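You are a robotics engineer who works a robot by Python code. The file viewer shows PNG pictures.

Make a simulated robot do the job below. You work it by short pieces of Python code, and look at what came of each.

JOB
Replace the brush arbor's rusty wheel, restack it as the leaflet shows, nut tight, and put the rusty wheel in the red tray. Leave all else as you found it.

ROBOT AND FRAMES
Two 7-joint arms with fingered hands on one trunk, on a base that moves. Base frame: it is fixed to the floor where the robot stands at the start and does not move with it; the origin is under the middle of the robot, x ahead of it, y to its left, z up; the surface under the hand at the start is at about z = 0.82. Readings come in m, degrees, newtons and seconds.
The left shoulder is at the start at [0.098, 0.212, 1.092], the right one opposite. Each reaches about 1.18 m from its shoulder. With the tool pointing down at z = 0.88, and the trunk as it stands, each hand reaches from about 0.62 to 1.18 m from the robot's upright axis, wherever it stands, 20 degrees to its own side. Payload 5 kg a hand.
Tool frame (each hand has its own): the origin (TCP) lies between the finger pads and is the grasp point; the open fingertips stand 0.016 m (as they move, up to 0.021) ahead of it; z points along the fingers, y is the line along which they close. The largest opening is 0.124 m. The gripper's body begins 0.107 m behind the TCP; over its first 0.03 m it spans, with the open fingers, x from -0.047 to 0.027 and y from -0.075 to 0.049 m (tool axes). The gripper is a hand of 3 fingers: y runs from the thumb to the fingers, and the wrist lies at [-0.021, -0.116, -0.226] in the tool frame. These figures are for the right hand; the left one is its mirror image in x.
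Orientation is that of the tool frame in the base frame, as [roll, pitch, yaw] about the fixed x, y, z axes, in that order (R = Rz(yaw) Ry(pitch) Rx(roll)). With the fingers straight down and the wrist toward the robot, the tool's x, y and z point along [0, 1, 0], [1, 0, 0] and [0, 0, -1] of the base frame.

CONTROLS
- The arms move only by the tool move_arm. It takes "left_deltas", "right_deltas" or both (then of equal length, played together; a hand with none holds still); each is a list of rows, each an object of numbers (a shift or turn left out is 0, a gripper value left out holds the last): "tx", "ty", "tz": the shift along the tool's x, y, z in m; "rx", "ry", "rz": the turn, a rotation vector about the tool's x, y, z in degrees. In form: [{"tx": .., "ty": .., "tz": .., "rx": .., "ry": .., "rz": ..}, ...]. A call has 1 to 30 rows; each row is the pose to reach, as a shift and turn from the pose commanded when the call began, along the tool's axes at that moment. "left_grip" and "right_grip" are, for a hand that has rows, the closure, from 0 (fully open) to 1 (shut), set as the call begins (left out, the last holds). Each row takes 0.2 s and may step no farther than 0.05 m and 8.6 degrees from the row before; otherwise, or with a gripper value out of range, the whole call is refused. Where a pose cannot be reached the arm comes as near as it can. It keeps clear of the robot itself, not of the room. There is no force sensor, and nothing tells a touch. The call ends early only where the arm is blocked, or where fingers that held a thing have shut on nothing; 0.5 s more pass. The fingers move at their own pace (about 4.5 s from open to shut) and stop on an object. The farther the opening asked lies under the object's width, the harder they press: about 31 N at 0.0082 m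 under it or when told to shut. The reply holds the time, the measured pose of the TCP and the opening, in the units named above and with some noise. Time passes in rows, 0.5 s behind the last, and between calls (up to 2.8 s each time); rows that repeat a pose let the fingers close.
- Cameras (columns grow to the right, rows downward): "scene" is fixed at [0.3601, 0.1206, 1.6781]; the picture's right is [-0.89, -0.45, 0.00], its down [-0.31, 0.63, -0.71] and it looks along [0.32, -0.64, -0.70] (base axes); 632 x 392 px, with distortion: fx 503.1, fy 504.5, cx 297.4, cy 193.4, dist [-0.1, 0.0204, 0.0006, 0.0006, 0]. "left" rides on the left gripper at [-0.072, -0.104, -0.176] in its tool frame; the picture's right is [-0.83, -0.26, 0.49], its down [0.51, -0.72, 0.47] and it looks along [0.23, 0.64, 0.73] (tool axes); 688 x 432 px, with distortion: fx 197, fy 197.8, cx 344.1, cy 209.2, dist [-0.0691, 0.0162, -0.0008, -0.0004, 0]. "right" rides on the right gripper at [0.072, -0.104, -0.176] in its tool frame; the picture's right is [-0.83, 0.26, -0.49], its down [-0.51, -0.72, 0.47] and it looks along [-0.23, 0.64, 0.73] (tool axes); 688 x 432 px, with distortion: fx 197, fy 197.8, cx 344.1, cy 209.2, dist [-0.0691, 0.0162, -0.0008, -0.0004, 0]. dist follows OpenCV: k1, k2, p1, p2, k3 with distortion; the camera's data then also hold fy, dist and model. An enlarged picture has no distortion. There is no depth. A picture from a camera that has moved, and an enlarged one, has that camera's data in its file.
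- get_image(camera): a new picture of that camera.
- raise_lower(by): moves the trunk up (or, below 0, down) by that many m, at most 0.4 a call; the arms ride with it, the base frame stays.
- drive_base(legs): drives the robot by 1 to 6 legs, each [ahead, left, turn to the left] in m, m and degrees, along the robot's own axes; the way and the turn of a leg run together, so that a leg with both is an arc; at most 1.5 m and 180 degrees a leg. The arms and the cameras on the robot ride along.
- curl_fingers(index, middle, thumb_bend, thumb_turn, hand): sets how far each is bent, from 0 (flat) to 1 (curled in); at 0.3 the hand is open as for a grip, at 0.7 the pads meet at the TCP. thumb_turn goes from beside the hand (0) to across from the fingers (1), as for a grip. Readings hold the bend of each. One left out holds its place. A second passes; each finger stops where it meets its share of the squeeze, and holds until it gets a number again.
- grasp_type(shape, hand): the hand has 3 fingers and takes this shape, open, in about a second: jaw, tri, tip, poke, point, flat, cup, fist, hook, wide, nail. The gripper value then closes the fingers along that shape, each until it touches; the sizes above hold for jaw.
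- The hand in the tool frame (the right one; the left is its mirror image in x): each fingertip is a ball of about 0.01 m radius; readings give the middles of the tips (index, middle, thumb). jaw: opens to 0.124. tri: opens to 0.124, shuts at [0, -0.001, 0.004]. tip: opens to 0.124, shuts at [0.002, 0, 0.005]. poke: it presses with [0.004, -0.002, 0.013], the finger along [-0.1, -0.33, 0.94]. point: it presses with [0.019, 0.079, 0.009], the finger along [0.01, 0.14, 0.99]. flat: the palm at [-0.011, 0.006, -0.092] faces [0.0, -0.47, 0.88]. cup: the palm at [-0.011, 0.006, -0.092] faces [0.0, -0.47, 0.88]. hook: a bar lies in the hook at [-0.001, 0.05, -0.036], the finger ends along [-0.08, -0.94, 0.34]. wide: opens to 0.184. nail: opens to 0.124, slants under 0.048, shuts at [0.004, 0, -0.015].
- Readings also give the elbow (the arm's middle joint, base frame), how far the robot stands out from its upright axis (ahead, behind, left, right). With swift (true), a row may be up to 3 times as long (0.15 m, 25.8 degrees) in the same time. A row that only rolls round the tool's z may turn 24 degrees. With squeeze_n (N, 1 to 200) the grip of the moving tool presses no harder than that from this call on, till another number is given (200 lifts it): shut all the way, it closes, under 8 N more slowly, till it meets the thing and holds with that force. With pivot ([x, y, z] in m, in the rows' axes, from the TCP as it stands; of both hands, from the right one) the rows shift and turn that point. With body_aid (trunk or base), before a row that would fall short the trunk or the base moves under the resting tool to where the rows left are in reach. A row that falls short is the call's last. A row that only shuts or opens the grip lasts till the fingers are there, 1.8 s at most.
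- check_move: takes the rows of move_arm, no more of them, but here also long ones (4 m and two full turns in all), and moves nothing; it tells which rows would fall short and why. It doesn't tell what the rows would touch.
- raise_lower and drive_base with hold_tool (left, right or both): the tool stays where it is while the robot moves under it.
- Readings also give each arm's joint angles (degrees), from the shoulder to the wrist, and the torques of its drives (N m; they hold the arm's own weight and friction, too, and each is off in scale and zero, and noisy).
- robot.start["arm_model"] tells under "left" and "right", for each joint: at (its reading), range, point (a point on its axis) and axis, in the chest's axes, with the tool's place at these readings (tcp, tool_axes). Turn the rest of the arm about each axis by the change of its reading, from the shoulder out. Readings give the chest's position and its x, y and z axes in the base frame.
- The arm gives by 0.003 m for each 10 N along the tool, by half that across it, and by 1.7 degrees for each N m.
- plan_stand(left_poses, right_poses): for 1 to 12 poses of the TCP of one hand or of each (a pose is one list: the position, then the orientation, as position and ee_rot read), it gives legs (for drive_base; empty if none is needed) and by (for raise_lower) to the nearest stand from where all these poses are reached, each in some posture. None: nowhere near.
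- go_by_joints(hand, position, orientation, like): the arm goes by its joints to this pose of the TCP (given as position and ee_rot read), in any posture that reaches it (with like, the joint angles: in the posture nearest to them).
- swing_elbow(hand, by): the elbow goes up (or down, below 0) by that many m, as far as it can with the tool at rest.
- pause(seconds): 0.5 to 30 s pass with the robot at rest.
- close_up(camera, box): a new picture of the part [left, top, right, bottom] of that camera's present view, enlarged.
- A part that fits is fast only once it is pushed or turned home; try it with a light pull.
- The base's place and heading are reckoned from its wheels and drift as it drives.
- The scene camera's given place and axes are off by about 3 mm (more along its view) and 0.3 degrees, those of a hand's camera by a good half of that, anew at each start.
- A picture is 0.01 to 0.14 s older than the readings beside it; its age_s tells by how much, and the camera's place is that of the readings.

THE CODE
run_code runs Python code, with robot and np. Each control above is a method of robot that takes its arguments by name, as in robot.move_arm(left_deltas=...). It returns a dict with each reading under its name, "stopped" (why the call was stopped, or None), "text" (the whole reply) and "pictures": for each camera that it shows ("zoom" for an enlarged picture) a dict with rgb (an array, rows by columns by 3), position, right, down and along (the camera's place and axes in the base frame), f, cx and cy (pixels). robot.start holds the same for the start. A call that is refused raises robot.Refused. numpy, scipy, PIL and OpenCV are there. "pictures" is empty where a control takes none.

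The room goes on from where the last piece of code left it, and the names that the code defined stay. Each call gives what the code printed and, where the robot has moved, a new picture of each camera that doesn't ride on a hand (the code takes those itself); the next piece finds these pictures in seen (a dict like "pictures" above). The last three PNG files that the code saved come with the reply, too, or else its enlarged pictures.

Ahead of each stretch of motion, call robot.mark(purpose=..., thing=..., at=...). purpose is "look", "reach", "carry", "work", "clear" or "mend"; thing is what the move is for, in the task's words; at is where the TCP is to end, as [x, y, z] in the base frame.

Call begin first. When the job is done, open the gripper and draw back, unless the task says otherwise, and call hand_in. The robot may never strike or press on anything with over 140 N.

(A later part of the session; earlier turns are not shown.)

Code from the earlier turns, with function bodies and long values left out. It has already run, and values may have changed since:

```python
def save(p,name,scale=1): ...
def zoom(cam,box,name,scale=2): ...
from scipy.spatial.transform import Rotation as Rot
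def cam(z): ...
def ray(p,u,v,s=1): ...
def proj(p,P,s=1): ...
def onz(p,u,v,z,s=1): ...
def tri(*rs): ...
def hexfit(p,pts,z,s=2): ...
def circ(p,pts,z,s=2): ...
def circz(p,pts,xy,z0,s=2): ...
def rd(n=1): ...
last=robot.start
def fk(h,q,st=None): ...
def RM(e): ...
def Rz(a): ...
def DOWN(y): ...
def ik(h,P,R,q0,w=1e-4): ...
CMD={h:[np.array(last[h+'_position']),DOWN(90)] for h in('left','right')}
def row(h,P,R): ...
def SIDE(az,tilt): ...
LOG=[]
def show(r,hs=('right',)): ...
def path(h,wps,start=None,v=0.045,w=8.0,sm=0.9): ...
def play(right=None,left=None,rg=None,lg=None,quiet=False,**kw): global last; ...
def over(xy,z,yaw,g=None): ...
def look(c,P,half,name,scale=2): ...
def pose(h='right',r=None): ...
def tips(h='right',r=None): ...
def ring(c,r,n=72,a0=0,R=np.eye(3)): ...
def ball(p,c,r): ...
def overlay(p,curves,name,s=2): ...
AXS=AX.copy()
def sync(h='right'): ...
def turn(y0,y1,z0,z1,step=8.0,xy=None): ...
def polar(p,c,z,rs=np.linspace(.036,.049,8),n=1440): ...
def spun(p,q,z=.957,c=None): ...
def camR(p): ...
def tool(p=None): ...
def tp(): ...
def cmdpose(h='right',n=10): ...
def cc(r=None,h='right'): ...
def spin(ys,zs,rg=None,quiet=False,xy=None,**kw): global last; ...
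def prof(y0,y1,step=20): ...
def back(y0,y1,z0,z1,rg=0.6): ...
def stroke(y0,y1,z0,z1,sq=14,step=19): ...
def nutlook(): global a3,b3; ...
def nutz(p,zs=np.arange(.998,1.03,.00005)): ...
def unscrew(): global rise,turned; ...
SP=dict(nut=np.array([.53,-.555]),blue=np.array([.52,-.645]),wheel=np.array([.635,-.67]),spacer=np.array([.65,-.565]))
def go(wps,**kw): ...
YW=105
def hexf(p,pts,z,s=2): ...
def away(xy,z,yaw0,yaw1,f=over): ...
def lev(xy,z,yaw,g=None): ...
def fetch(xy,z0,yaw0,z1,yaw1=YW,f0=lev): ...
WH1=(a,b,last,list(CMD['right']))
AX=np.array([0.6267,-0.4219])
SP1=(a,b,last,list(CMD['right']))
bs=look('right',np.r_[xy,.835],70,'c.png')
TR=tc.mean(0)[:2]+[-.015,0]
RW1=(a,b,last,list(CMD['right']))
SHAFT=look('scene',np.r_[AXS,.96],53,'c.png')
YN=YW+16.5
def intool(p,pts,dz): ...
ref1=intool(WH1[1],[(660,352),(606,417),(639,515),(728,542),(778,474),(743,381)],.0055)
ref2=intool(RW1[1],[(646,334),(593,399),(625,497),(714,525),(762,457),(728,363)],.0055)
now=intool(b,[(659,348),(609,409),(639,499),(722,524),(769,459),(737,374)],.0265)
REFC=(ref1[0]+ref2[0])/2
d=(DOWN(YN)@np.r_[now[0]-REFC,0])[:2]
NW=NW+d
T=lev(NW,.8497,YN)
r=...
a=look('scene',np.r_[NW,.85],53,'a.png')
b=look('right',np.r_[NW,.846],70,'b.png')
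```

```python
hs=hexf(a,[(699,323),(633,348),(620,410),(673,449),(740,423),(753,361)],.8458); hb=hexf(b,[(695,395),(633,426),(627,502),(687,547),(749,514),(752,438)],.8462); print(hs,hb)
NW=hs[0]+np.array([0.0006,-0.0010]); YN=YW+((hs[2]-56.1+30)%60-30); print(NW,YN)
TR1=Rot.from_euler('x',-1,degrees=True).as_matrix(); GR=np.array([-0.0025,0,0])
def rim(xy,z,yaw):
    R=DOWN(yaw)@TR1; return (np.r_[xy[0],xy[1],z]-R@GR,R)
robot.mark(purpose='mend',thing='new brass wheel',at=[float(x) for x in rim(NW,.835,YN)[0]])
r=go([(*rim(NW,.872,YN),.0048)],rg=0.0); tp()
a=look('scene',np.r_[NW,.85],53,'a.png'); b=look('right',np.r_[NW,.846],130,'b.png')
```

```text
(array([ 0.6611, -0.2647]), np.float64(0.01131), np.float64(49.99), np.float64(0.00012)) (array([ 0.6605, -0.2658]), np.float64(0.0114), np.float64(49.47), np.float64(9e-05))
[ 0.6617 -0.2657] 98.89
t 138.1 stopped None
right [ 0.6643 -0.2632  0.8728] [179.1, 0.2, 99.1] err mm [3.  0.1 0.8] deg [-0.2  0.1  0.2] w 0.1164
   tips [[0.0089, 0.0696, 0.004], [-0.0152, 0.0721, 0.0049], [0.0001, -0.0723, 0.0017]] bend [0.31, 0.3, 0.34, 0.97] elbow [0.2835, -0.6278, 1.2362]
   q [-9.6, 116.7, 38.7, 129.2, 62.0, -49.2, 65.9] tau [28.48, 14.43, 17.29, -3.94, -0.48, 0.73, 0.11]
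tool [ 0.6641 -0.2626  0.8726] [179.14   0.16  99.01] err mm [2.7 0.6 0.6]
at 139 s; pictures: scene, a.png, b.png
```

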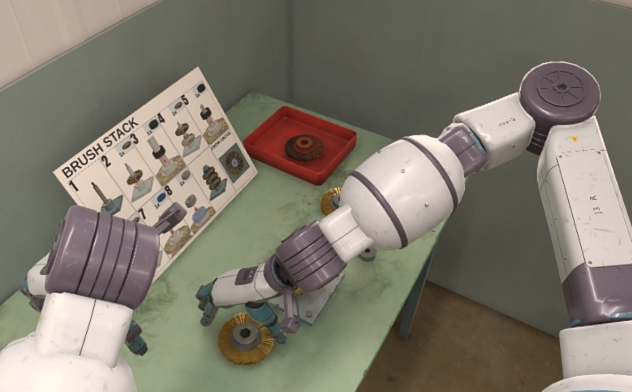

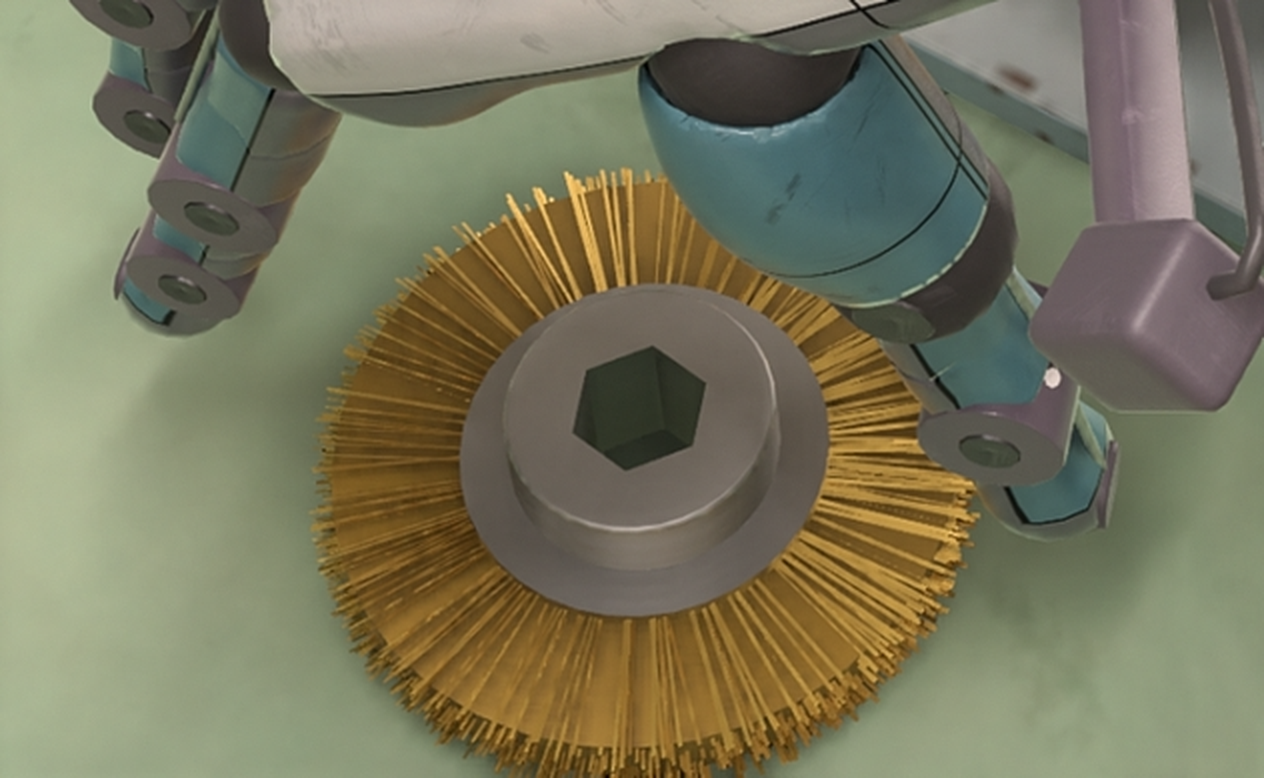

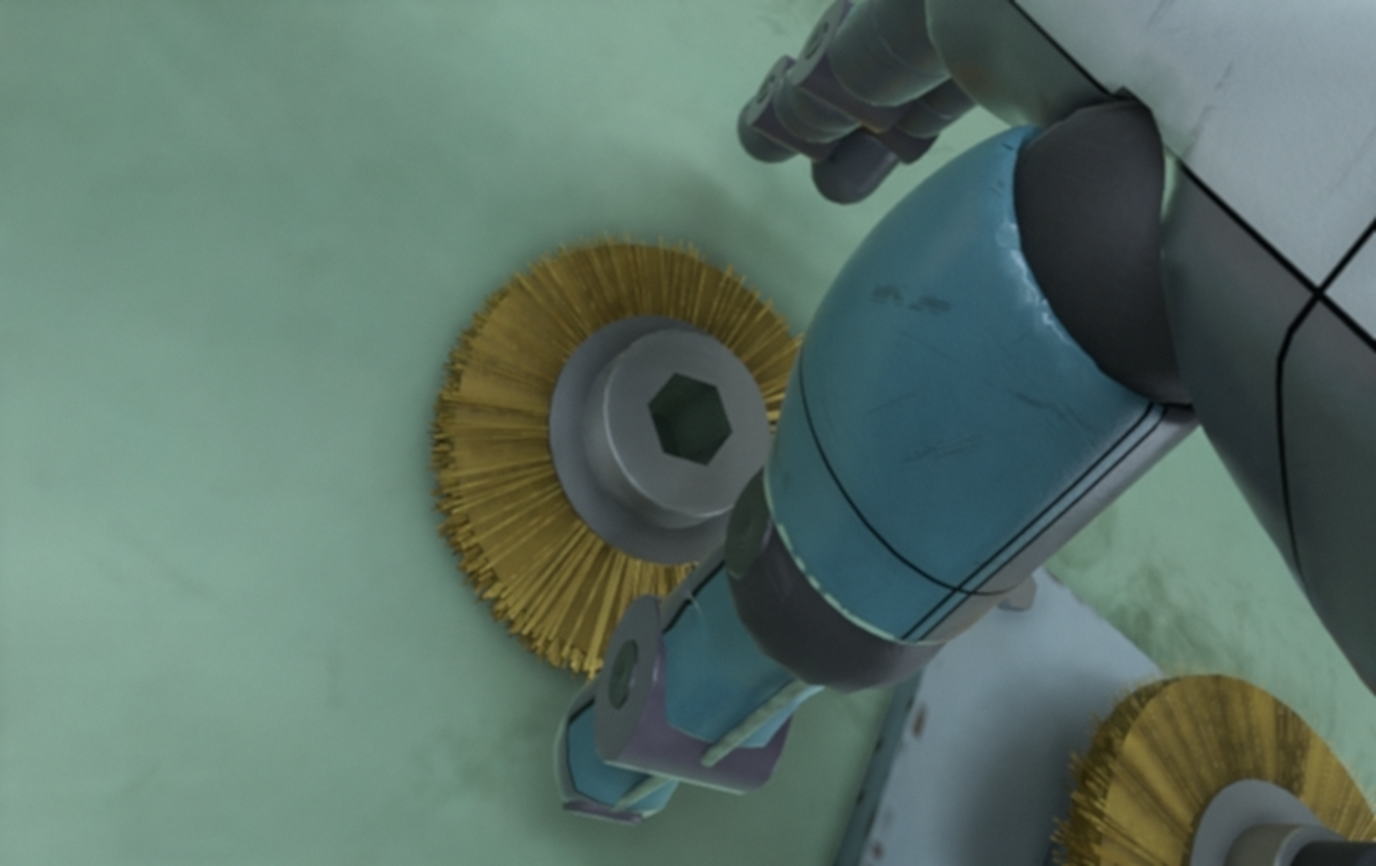

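```python
last=dict(last); last['right_fingertips']=robot.start['right_fingertips']; CMD['right']=cmdpose()
print(intool(b,[(676,372),(647,405),(663,452),(707,465),(733,430),(716,385)],.0265))
T=rim(NW,.8335,YN)
r=go([(*rim(NW,.845,YN),.014),(*T,.007)],rg=0.0); tp()
r=play(right=[T,T,T],rg=1.0,squeeze_n=16); tp(); print(cc())
bN=look('right',np.r_[NW,.846],110,'c.png'); aN=look('scene',np.r_[NW,.85],53,'a.png')
robot.mark(purpose='carry',thing='new brass wheel',at=[float(x) for x in rim(AX,.921,YW)[0]])
r=go([(*rim(NW,.846,YN),.004)]); tp(); print(cc())
a=look('scene',np.r_[NW,.85],53,'a.png'); b=look('right',np.r_[NW,.857],110,'b.png')
```

```text
cmd [ 0.6636 -0.2617  0.8728] [178.98   0.03  98.89] vs mine mm [2.2 1.6 0.8] res 0.0003
(array([-0.0026, -0.0037]), np.float64(0.0113), np.float64(10.79), np.float64(0.00027))
t 143.5 stopped None
right [ 0.6626 -0.2638  0.8336] [178.9, 0.0, 99.0] err mm [ 1.3 -0.5  0.1] deg [ 0.  -0.1  0.1] w 0.1164
   tips [[0.0089, 0.0696, 0.004], [-0.0152, 0.0721, 0.0049], [0.0001, -0.0723, 0.0017]] bend [0.31, 0.3, 0.34, 0.97] elbow [0.2913, -0.6282, 1.2234]
   q [-13.7, 116.7, 37.7, 129.3, 55.4, -47.4, 69.8] tau [26.21, 13.11, 16.26, -2.07, -0.34, 0.44, 0.07]
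tool [ 0.6631 -0.2648  0.8353] [178.93   0.26  99.03] err mm [ 1.8 -1.5  1.8]
t 145.6 stopped None
right [ 0.6615 -0.265   0.8357] [179.2, 0.1, 99.1] err mm [ 0.2 -1.7  2.2] deg [-0.1  0.2  0.2] w 0.1066
   tips [[0.0088, 0.0615, 0.0061], [-0.0155, 0.0594, 0.0049], [0.0005, -0.0612, 0.0046]] bend [0.36, 0.38, 0.36, 0.98] elbow [0.2941, -0.63, 1.2236]
   q [-13.5, 116.8, 37.7, 129.3, 56.0, -47.4, 69.4] tau [25.59, 13.14, 15.32, -2.7, -0.3, 0.57, 0.04]
tool [ 0.6608 -0.2651  0.8353] [179.07   0.31  99.17] err mm [-0.5 -1.8  1.8]
(array([0.0018, 0.0003]), np.float64(0.0615544527346199))
t 147.0 stopped None
right [ 0.662  -0.2633  0.8464] [179.2, 0.1, 99.0] err mm [ 0.7 -0.   0.4] deg [-0.1  0.2  0.1] w 0.1066
   tips [[0.0088, 0.0615, 0.0061], [-0.0155, 0.0594, 0.0049], [0.0005, -0.0612, 0.0046]] bend [0.36, 0.38, 0.36, 0.98] elbow [0.2924, -0.6267, 1.2254]
   q [-12.2, 116.8, 37.8, 129.4, 57.6, -47.9, 68.7] tau [29.41, 14.32, 18.45, -2.9, -0.72, 0.79, 0.13]
tool [ 0.6618 -0.2637  0.8471] [179.13   0.12  99.04] err mm [ 0.5 -0.5  1.1]
(array([0.0018, 0.0003]), np.float64(0.0615544527346199))
at 147 s; pictures: scene, c.png, a.png, b.png
```

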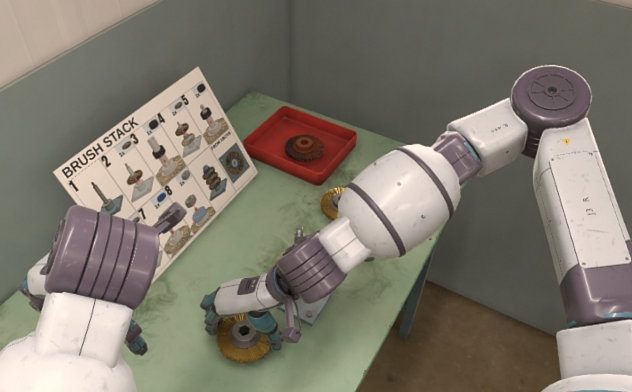

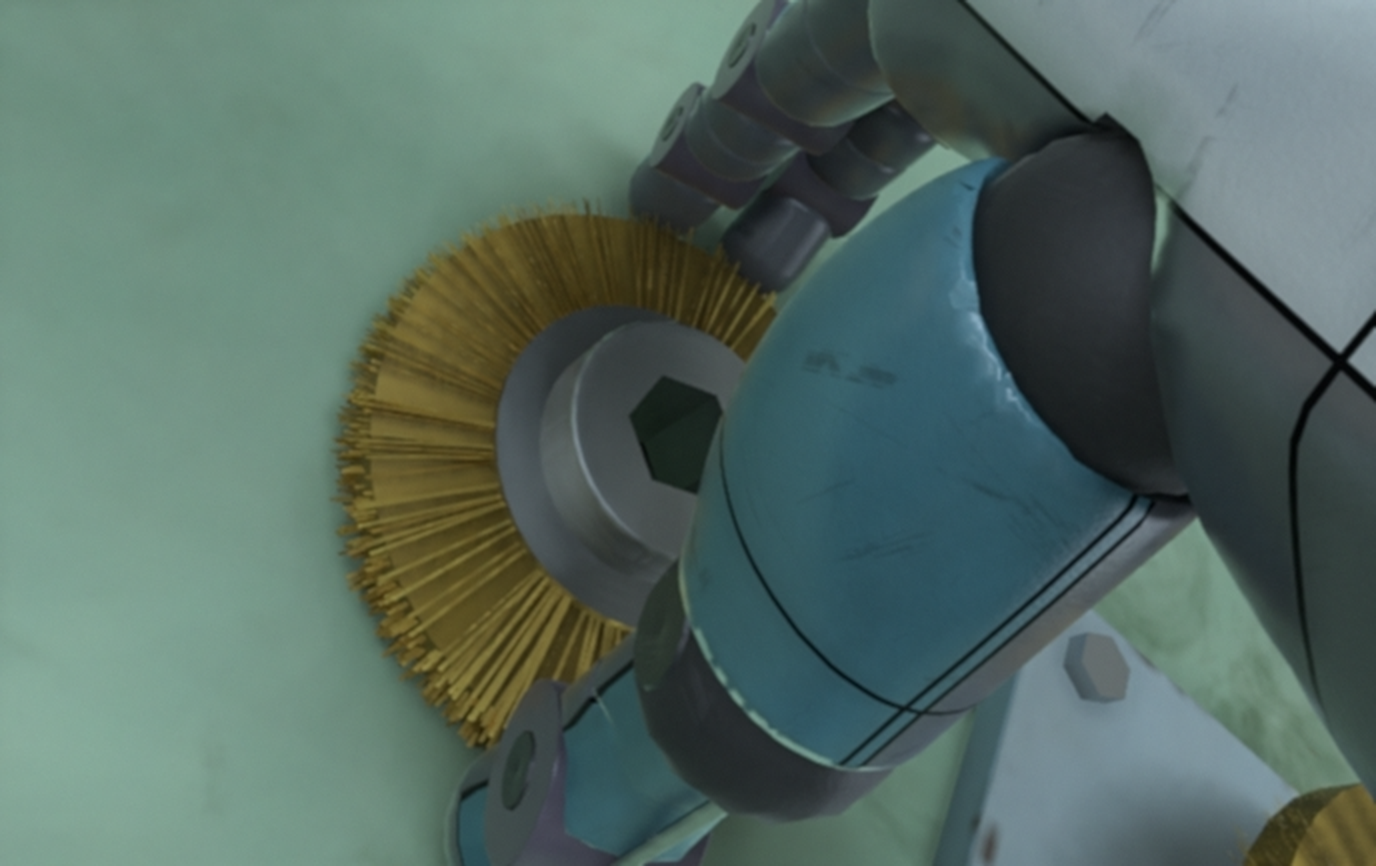

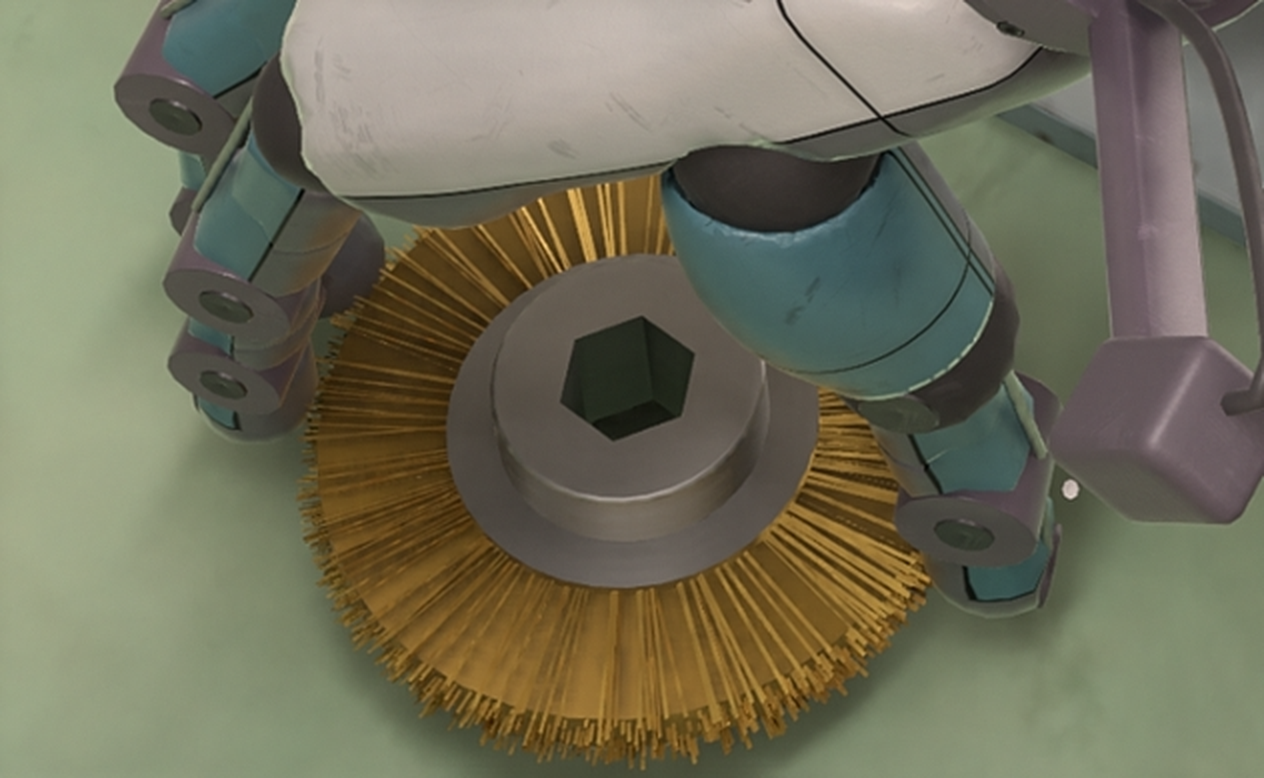

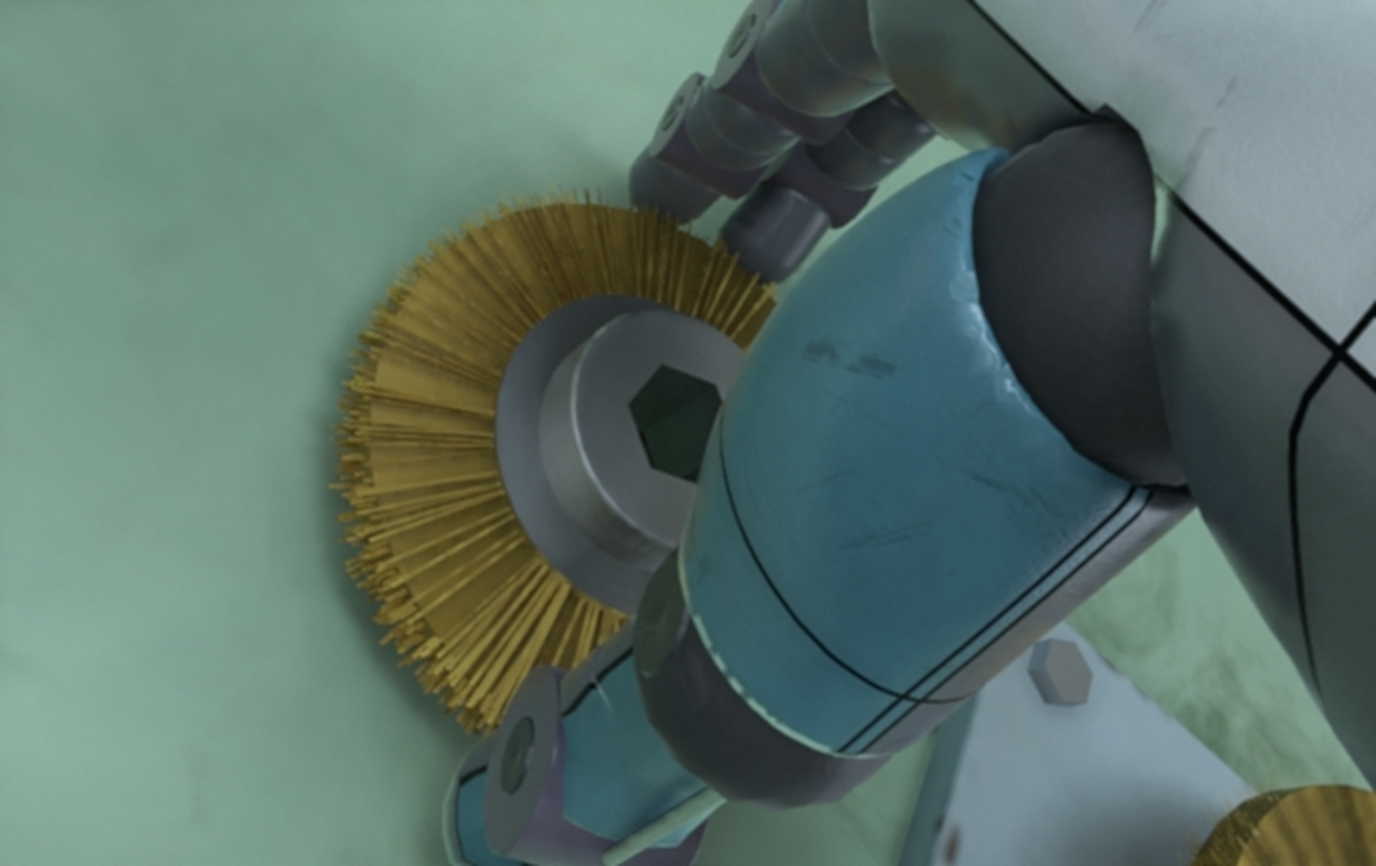

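```python
r=go([(*rim(NW,.87,YN),.014),(*rim(NW,.93,YN),.024),(*rim(NW+[-.003,-.012],1.005,101),.028),(*rim(AX+[.018,.08],1.042,103),.026),(*rim(AX,1.04,YW),.02),(*rim(AX,1.024,YW),.008)]); tp(); print(cc())
a=look('scene',np.r_[AXS,1.01],53,'a.png'); b=look('right',np.r_[AX,1.034],70,'b.png')
```

```text
t 151.1 stopped None
right [ 0.6279 -0.4192  1.0236] [178.9, 0.0, 104.9] err mm [ 1.8  0.3 -0.4] deg [ 0.  -0.1 -0.1] w 0.1046
   tips [[0.0084, 0.0607, 0.0047], [-0.0155, 0.0594, 0.0049], [-0.0002, -0.0607, 0.0034]] bend [0.36, 0.38, 0.36, 0.99] elbow [0.1478, -0.6887, 1.1354]
   q [13.4, 94.2, 40.9, 121.0, 90.0, -67.7, 21.0] tau [21.9, 28.08, 20.27, -4.11, 0.02, 1.62, 0.15]
tool [ 0.6264 -0.4208  1.0235] [178.88   0.08 104.95] err mm [ 0.3 -1.3 -0.5]
(array([-0.0003,  0.0003]), np.float64(0.06101182511651063))
at 151 s; pictures: scene, a.png, b.png
```

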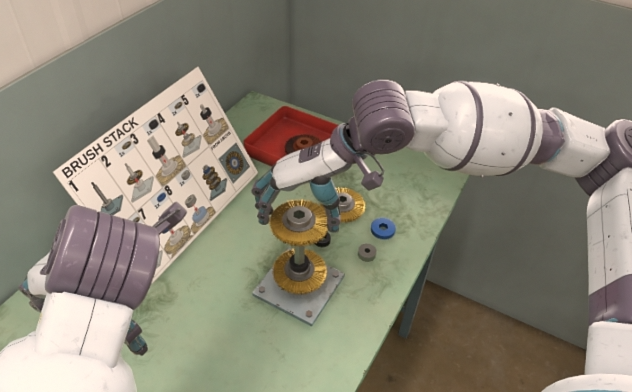

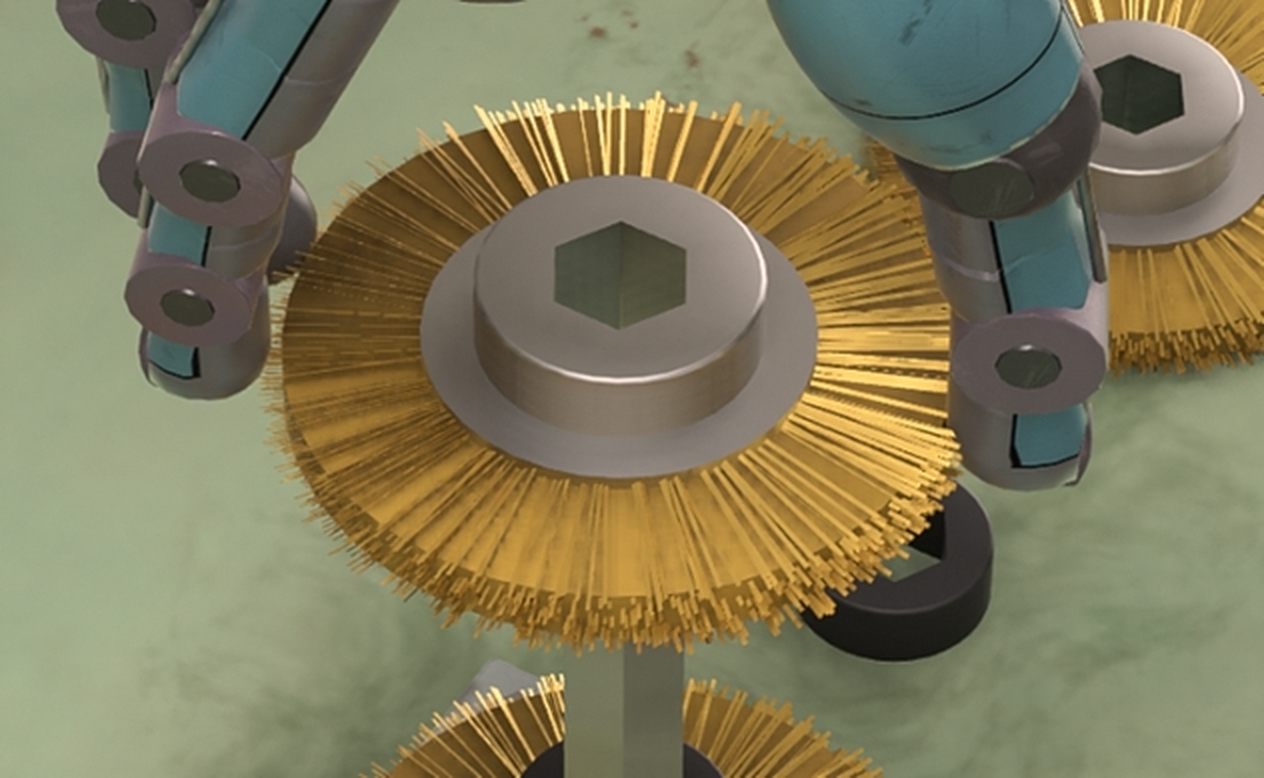

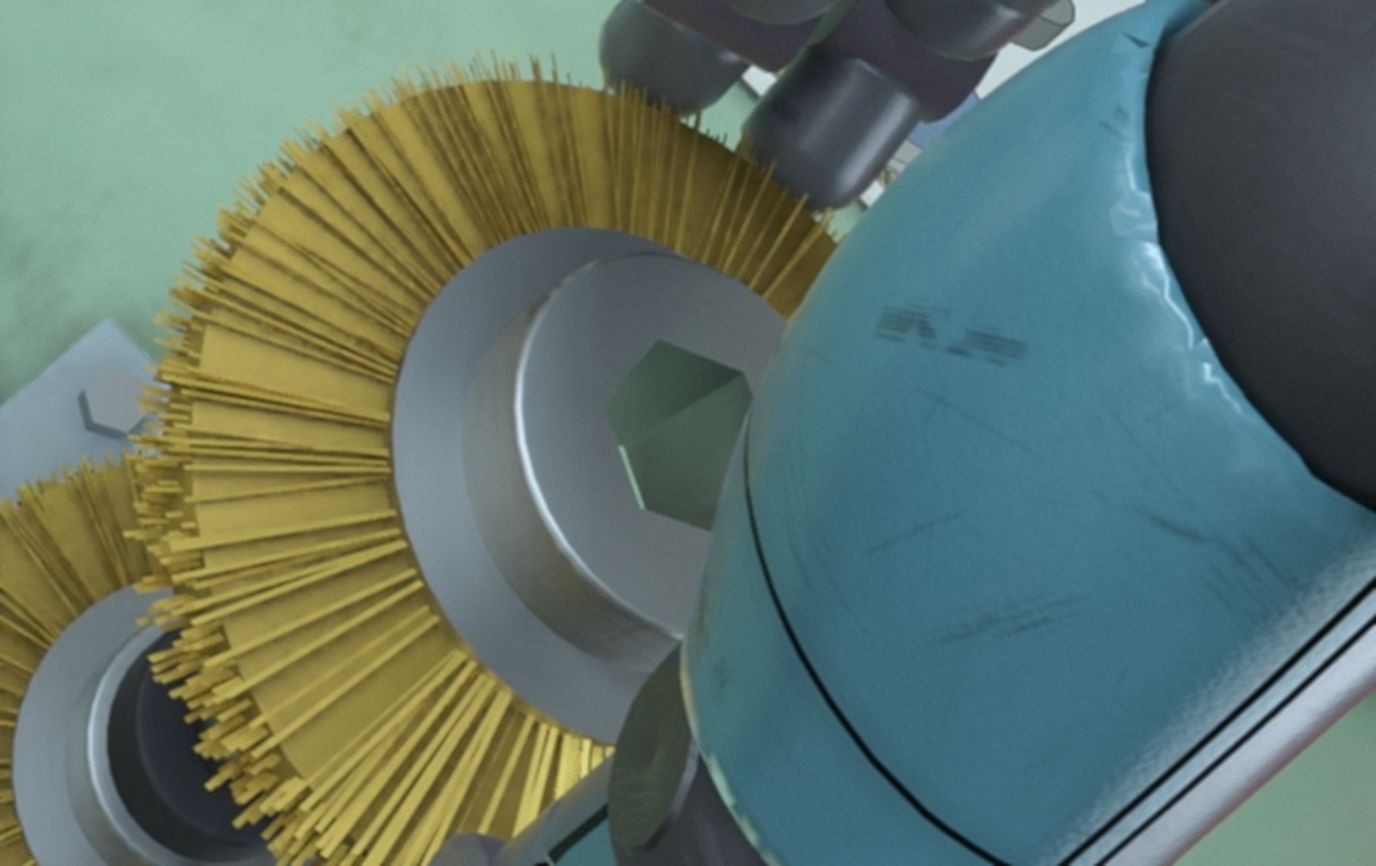

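```python
hs=hexf(a,[(621,221),(555,247),(554,303),(620,331),(686,304),(686,248)],1.0346); print(hs)
hb=hexf(b,[(660,339),(606,407),(641,509),(745,371)],1.0346); print(hb,circ(b,[(135,586),(60,640),(13,760),(30,850)],.8793))
print('tilt',circ(a,[(420,335),(818,335),(620,478)],1.0226),circ(a,[(283,345),(620,598),(620,108),(900,490),(340,490)],1.0202))
d=AXS-hs[0]; dy=(55.9-hs[2]+30)%60-30; print(d,dy); assert np.linalg.norm(d)<.003 and abs(dy)<3
XY=AX+d; YI=YW+dy
r=go([(*rim(XY,1.017,YI),.006),(*rim(XY,.998,YI),.007),(*rim(XY,.978,YI),.004)]); tp()
a=look('scene',np.r_[AXS,.98],53,'a.png'); b=look('right',np.r_[AX,.99],70,'b.png')
```

```text
(array([ 0.6276, -0.4202]), np.float64(0.01126), np.float64(56.04), np.float64(8e-05))
(array([ 0.6256, -0.4236]), np.float64(0.01146), np.float64(55.36), np.float64(0.00023)) (array([ 0.6244, -0.423 ,  0.0304]), np.float64(7.32544728034891e-05))
tilt (array([ 0.628 , -0.4206,  0.0298]), np.float64(3.264749581788351e-15)) (array([ 0.6276, -0.4196,  0.0501]), np.float64(0.0004505705870896798))
[-0.0007 -0.0006] -0.14000000000000057
t 153.5 stopped None
right [ 0.6253 -0.42    0.9783] [178.9, -0.1, 104.9] err mm [-0.   0.1  0.3] deg [ 0.1 -0.1  0. ] w 0.1045
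   tips [[0.0083, 0.0613, 0.0064], [-0.0155, 0.0594, 0.0049], [-0.0002, -0.0614, 0.004]] bend [0.36, 0.38, 0.36, 0.98] elbow [0.1368, -0.6871, 1.1157]
   q [11.6, 91.9, 38.2, 122.8, 85.9, -64.8, 21.5] tau [20.36, 26.96, 20.38, -4.67, -0.75, 1.63, -0.06]
tool [ 0.6264 -0.421   0.979 ] [178.86   0.12 104.94] err mm [ 1.1 -1.   1. ]
at 154 s; pictures: scene, a.png, b.png
```

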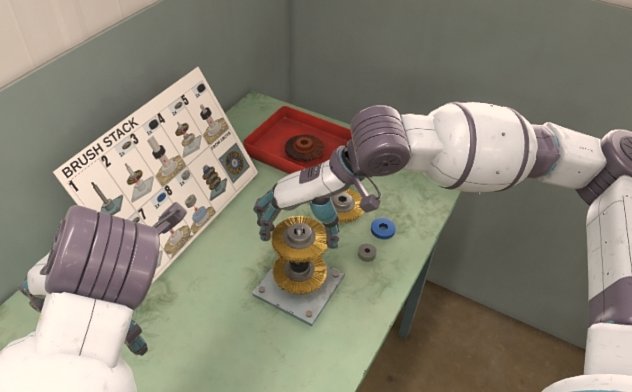

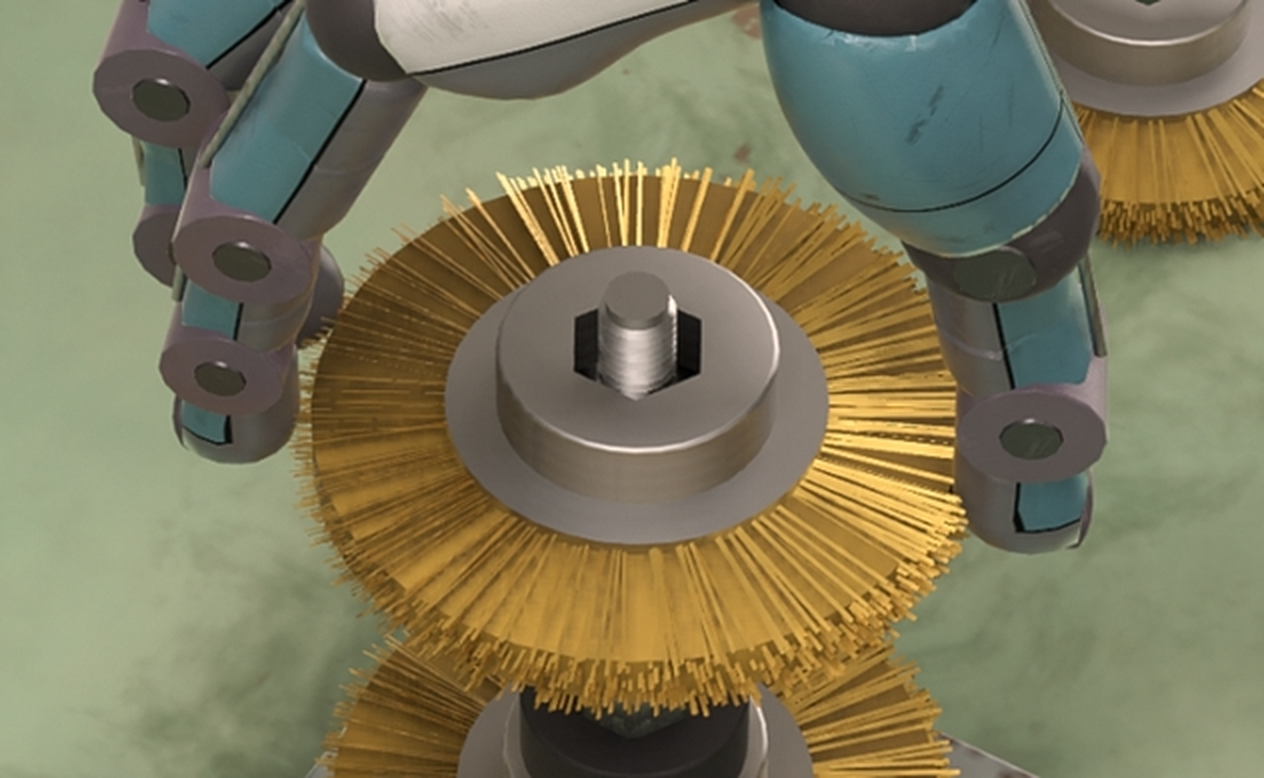

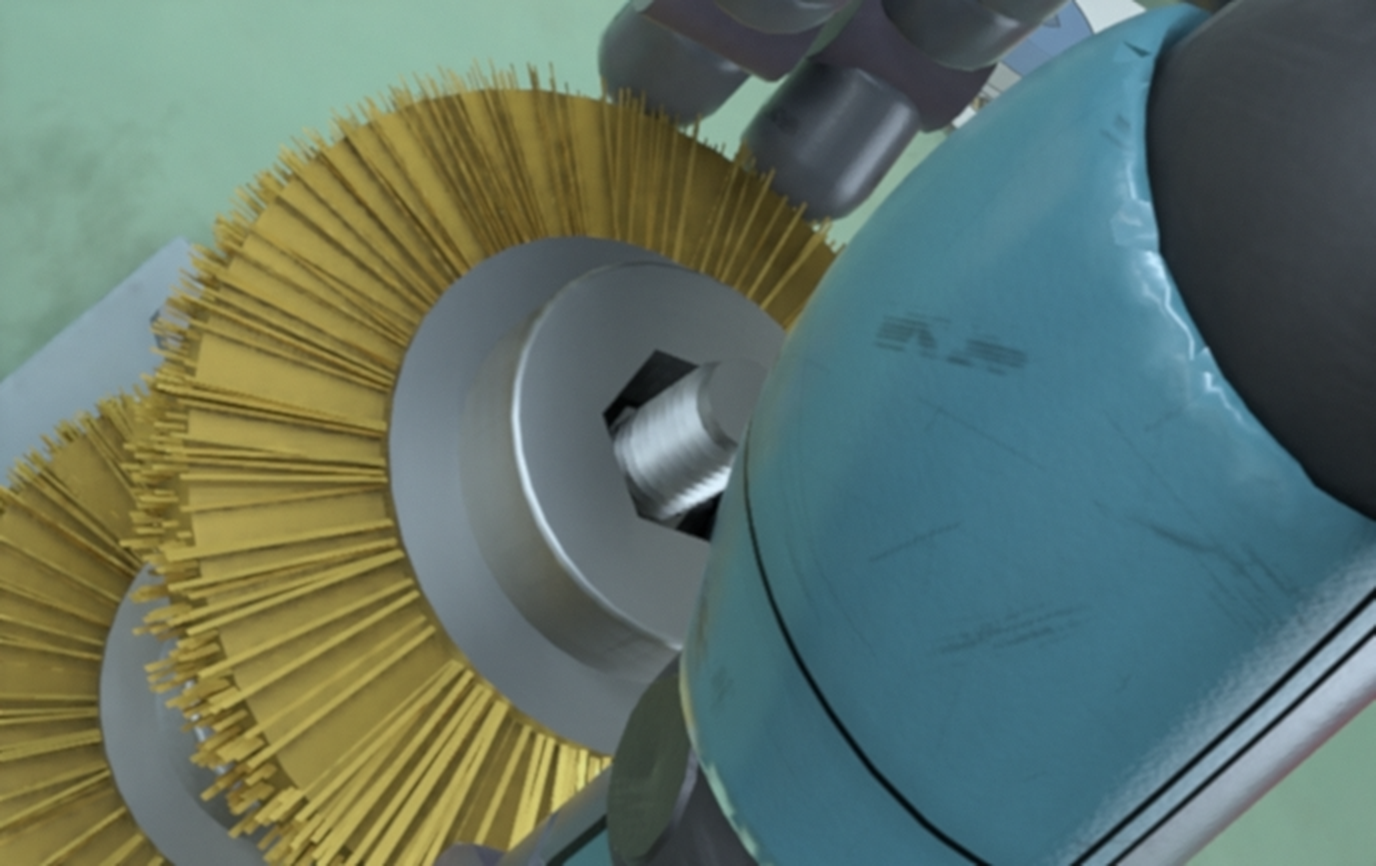

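```python
r=go([(*rim(XY,.93,YI),.009),(*rim(XY,.9202,YI),.005)]); tp()
c=look('scene',np.r_[AXS,.955],53,'c.png')
if not r['stopped'] and r['right_position'][2]<.9245:
    robot.mark(purpose='clear',thing='new brass wheel',at=[float(x) for x in rim(XY,.96,YI)[0]])
    r=play(right=[tuple(CMD['right'])]+path('right',[(*rim(XY,.96,YI),.018)]),rg=0.0)
a=look('scene',np.r_[AXS,.955],53,'a.png')
overlay(a,[ring(np.r_[AXS,.9314],.0216),ring(np.r_[AXS,.9193],.0298)],'a.png')
print(hexf(SHAFT,[(903,277),(852,300),(854,346),(906,370),(958,347),(956,301)],.8345))
print(hexf(bs,[(657,324),(605,387),(639,484),(727,512),(739,352)],.8345),onz(SP1[1],683,433,1.027,2)-SP1[3][0])
```

```text
t 155.6 stopped None
right [ 0.6261 -0.4209  0.9214] [178.8, 0.0, 104.9] err mm [ 0.8 -0.8  1.2] deg [ 0.1 -0.2  0. ] w 0.1045
   tips [[0.0083, 0.0613, 0.0064], [-0.0155, 0.0594, 0.0049], [-0.0002, -0.0614, 0.004]] bend [0.36, 0.38, 0.36, 0.99] elbow [0.1332, -0.6897, 1.0951]
   q [8.8, 90.0, 34.4, 124.2, 80.3, -60.2, 22.5] tau [19.04, 26.61, 19.2, -2.08, -0.24, 1.59, 0.13]
tool [ 0.6261 -0.4197  0.9221] [178.93   0.12 104.95] err mm [0.8 0.3 1.9]
t 158.0 stopped None
right [ 0.6247 -0.4212  0.9598] [178.8, 0.0, 104.9] err mm [-0.6 -1.1 -0.2] deg [ 0.1 -0.2  0. ] w 0.1188
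   tips [[0.0092, 0.0682, 0.004], [-0.0146, 0.071, 0.0044], [0.0003, -0.0722, 0.0017]] bend [0.31, 0.3, 0.15, 0.97] elbow [0.1378, -0.6913, 1.1047]
   q [11.6, 90.9, 36.3, 123.4, 84.1, -63.7, 21.7] tau [18.7, 27.03, 18.35, -2.28, -0.03, 1.31, -0.04]
(array([ 0.6356, -0.5515]), np.float64(0.01129), np.float64(56.01), np.float64(0.00016))
(array([ 0.6332, -0.5546]), np.float64(0.01143), np.float64(55.66), np.float64(0.00012)) [ 0.0005 -0.0047 -0.001 ]
at 158 s; pictures: scene, c.png, a.png
```

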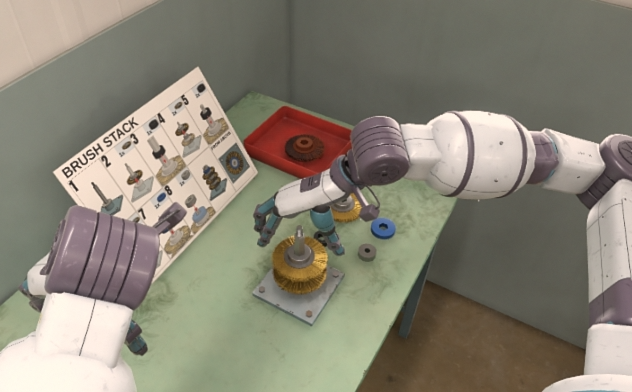

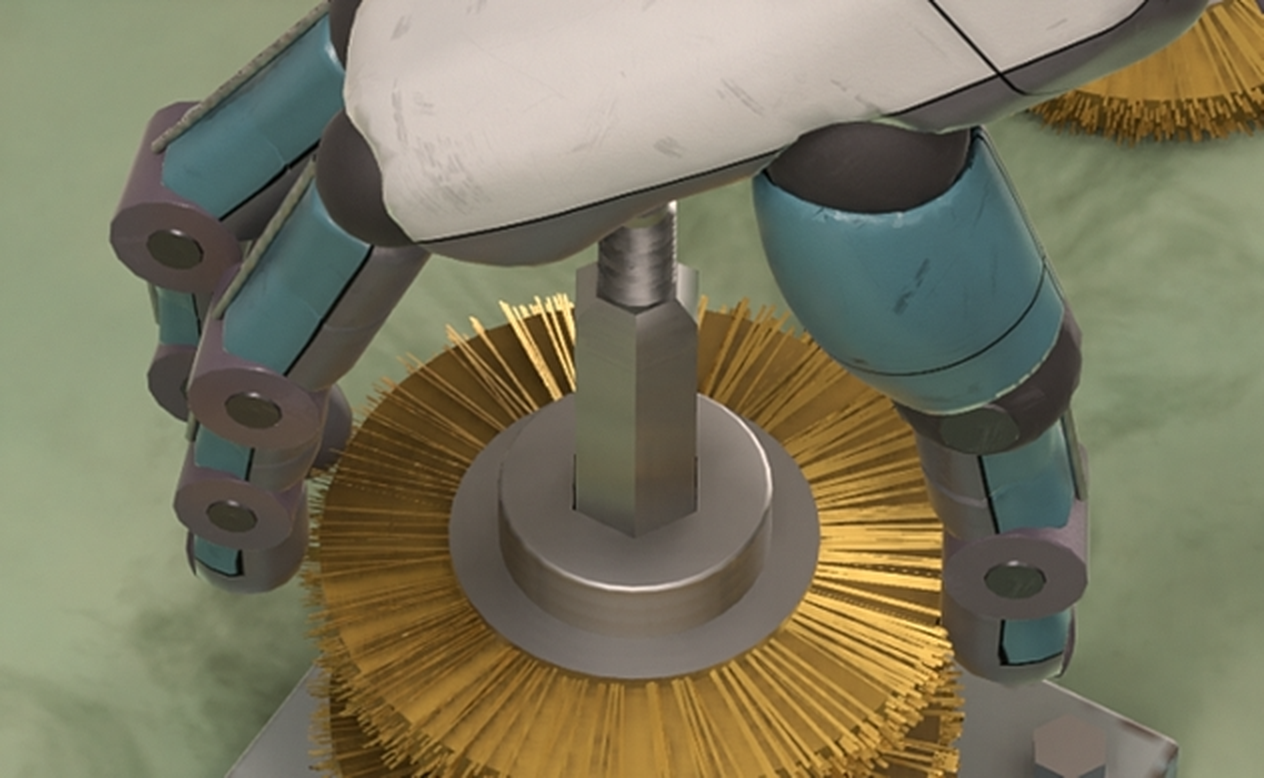

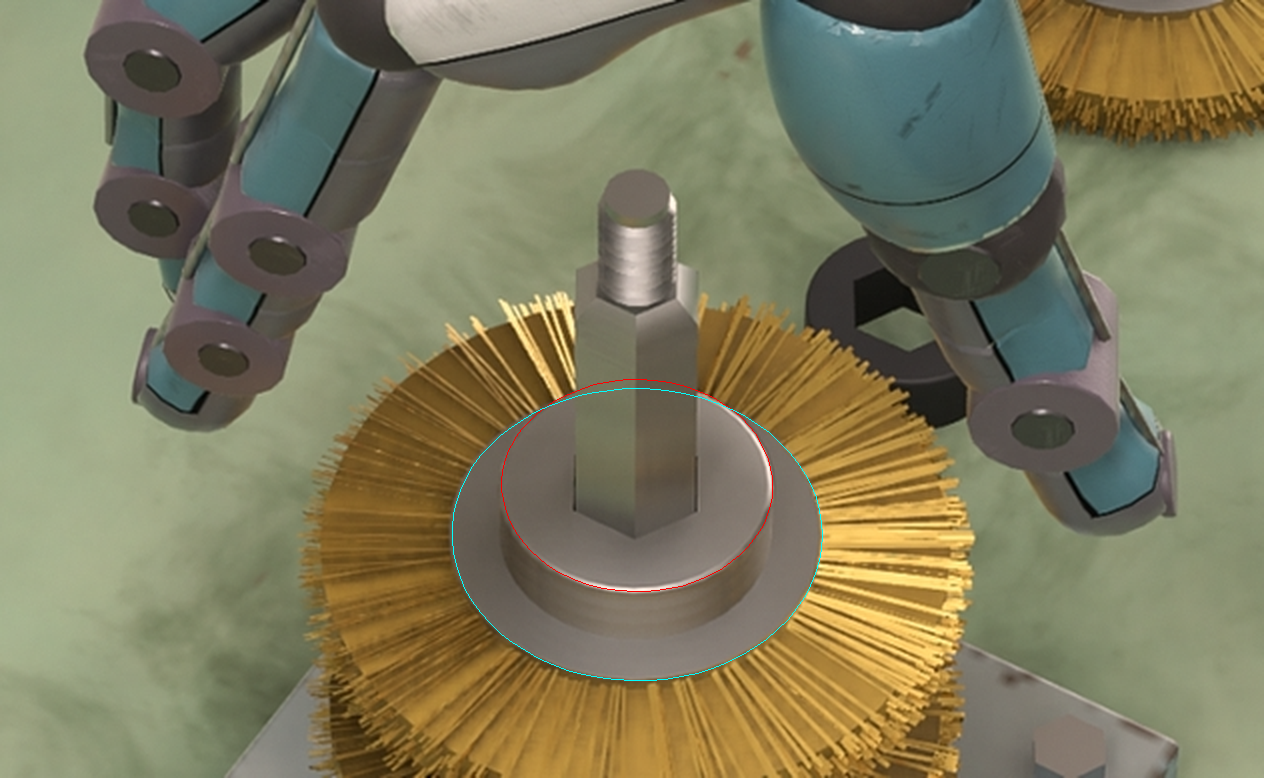

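```python
xy=np.array([.6343,-.5537]); G=np.array([-0.0046,0,0]); T=lev(xy,.8355,YW)
robot.mark(purpose='reach',thing='black spacer',at=[float(x) for x in T[0]])
r=go([(*lev(AX,1.022,YW),.03),(*lev(AX+[0,-.05],1.035,YW),.03),(*lev(xy+[0,.008],.985,YW),.035),(*lev(xy,.92,YW),.035),(*lev(xy,.85,YW),.028),(*T,.007)],rg=0.58); tp()
b=look('right',np.r_[xy,.835],70,'c.png')
r=play(right=[T,T,T],rg=1.0,squeeze_n=14); tp(); print(cc())
robot.mark(purpose='carry',thing='black spacer',at=[float(x) for x in lev(AX,.949,YW)[0]])
r=go([(*lev(xy,.85,YW),.005)]); tp(); print(cc())
a=look('scene',np.r_[xy,.85],53,'a.png'); b=look('right',np.r_[xy,.847],70,'b.png')
```

```text
t 161.4 stopped None
right [ 0.6334 -0.5493  0.8369] [178.4, 0.0, 105.0] err mm [ 0.3 -0.   1.4] deg [-0.1  0.4 -0. ] w 0.0523
   tips [[0.0085, 0.036, 0.0044], [-0.0165, 0.0355, 0.0049], [-0.0002, -0.0356, 0.0043]] bend [0.53, 0.53, 0.53, 1.0] elbow [0.0896, -0.6831, 1.0124]
   q [6.5, 78.9, 33.2, 111.6, 81.9, -58.0, 0.5] tau [13.87, 28.07, 17.16, 1.67, 0.46, 0.84, 0.11]
tool [ 0.6316 -0.5502  0.837 ] [178.48   0.14 105.01] err mm [-1.6 -0.9  1.5]
t 163.6 stopped None
right [ 0.6329 -0.5494  0.8365] [178.4, -0.1, 104.9] err mm [-0.2 -0.1  1. ] deg [-0.   0.4 -0.1] w 0.0297
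   tips [[0.009, 0.0216, 0.0046], [-0.0157, 0.0231, 0.0056], [-0.0003, -0.0267, 0.0031]] bend [0.63, 0.62, 0.59, 1.0] elbow [0.0896, -0.6831, 1.0124]
   q [6.5, 78.9, 33.2, 111.7, 81.9, -58.0, 0.6] tau [15.18, 28.85, 18.09, 1.44, 0.27, 1.4, 0.02]
tool [ 0.6311 -0.5503  0.8367] [178.51   0.12 104.98] err mm [-2.  -1.   1.2]
(array([-0.0048, -0.0008]), np.float64(0.02628368707567196))
t 164.9 stopped None
right [ 0.6356 -0.5502  0.8516] [178.2, 0.0, 104.8] err mm [ 2.5 -0.9  1.6] deg [-0.1  0.2 -0.2] w 0.0291
   tips [[0.0081, 0.0212, 0.0058], [-0.0157, 0.0231, 0.0056], [0.0004, -0.0292, 0.0038]] bend [0.62, 0.62, 0.59, 1.0] elbow [0.0894, -0.6857, 1.0161]
   q [7.2, 79.1, 34.1, 111.7, 82.5, -59.3, 0.6] tau [16.58, 28.47, 19.25, 1.34, 0.44, 1.37, 0.04]
tool [ 0.6346 -0.5506  0.8496] [178.29   0.16 104.99] err mm [ 1.5 -1.4 -0.4]
(array([-0.0058, -0.0025]), np.float64(0.027431971947661494))
at 165 s; pictures: scene, c.png, a.png, b.png
```

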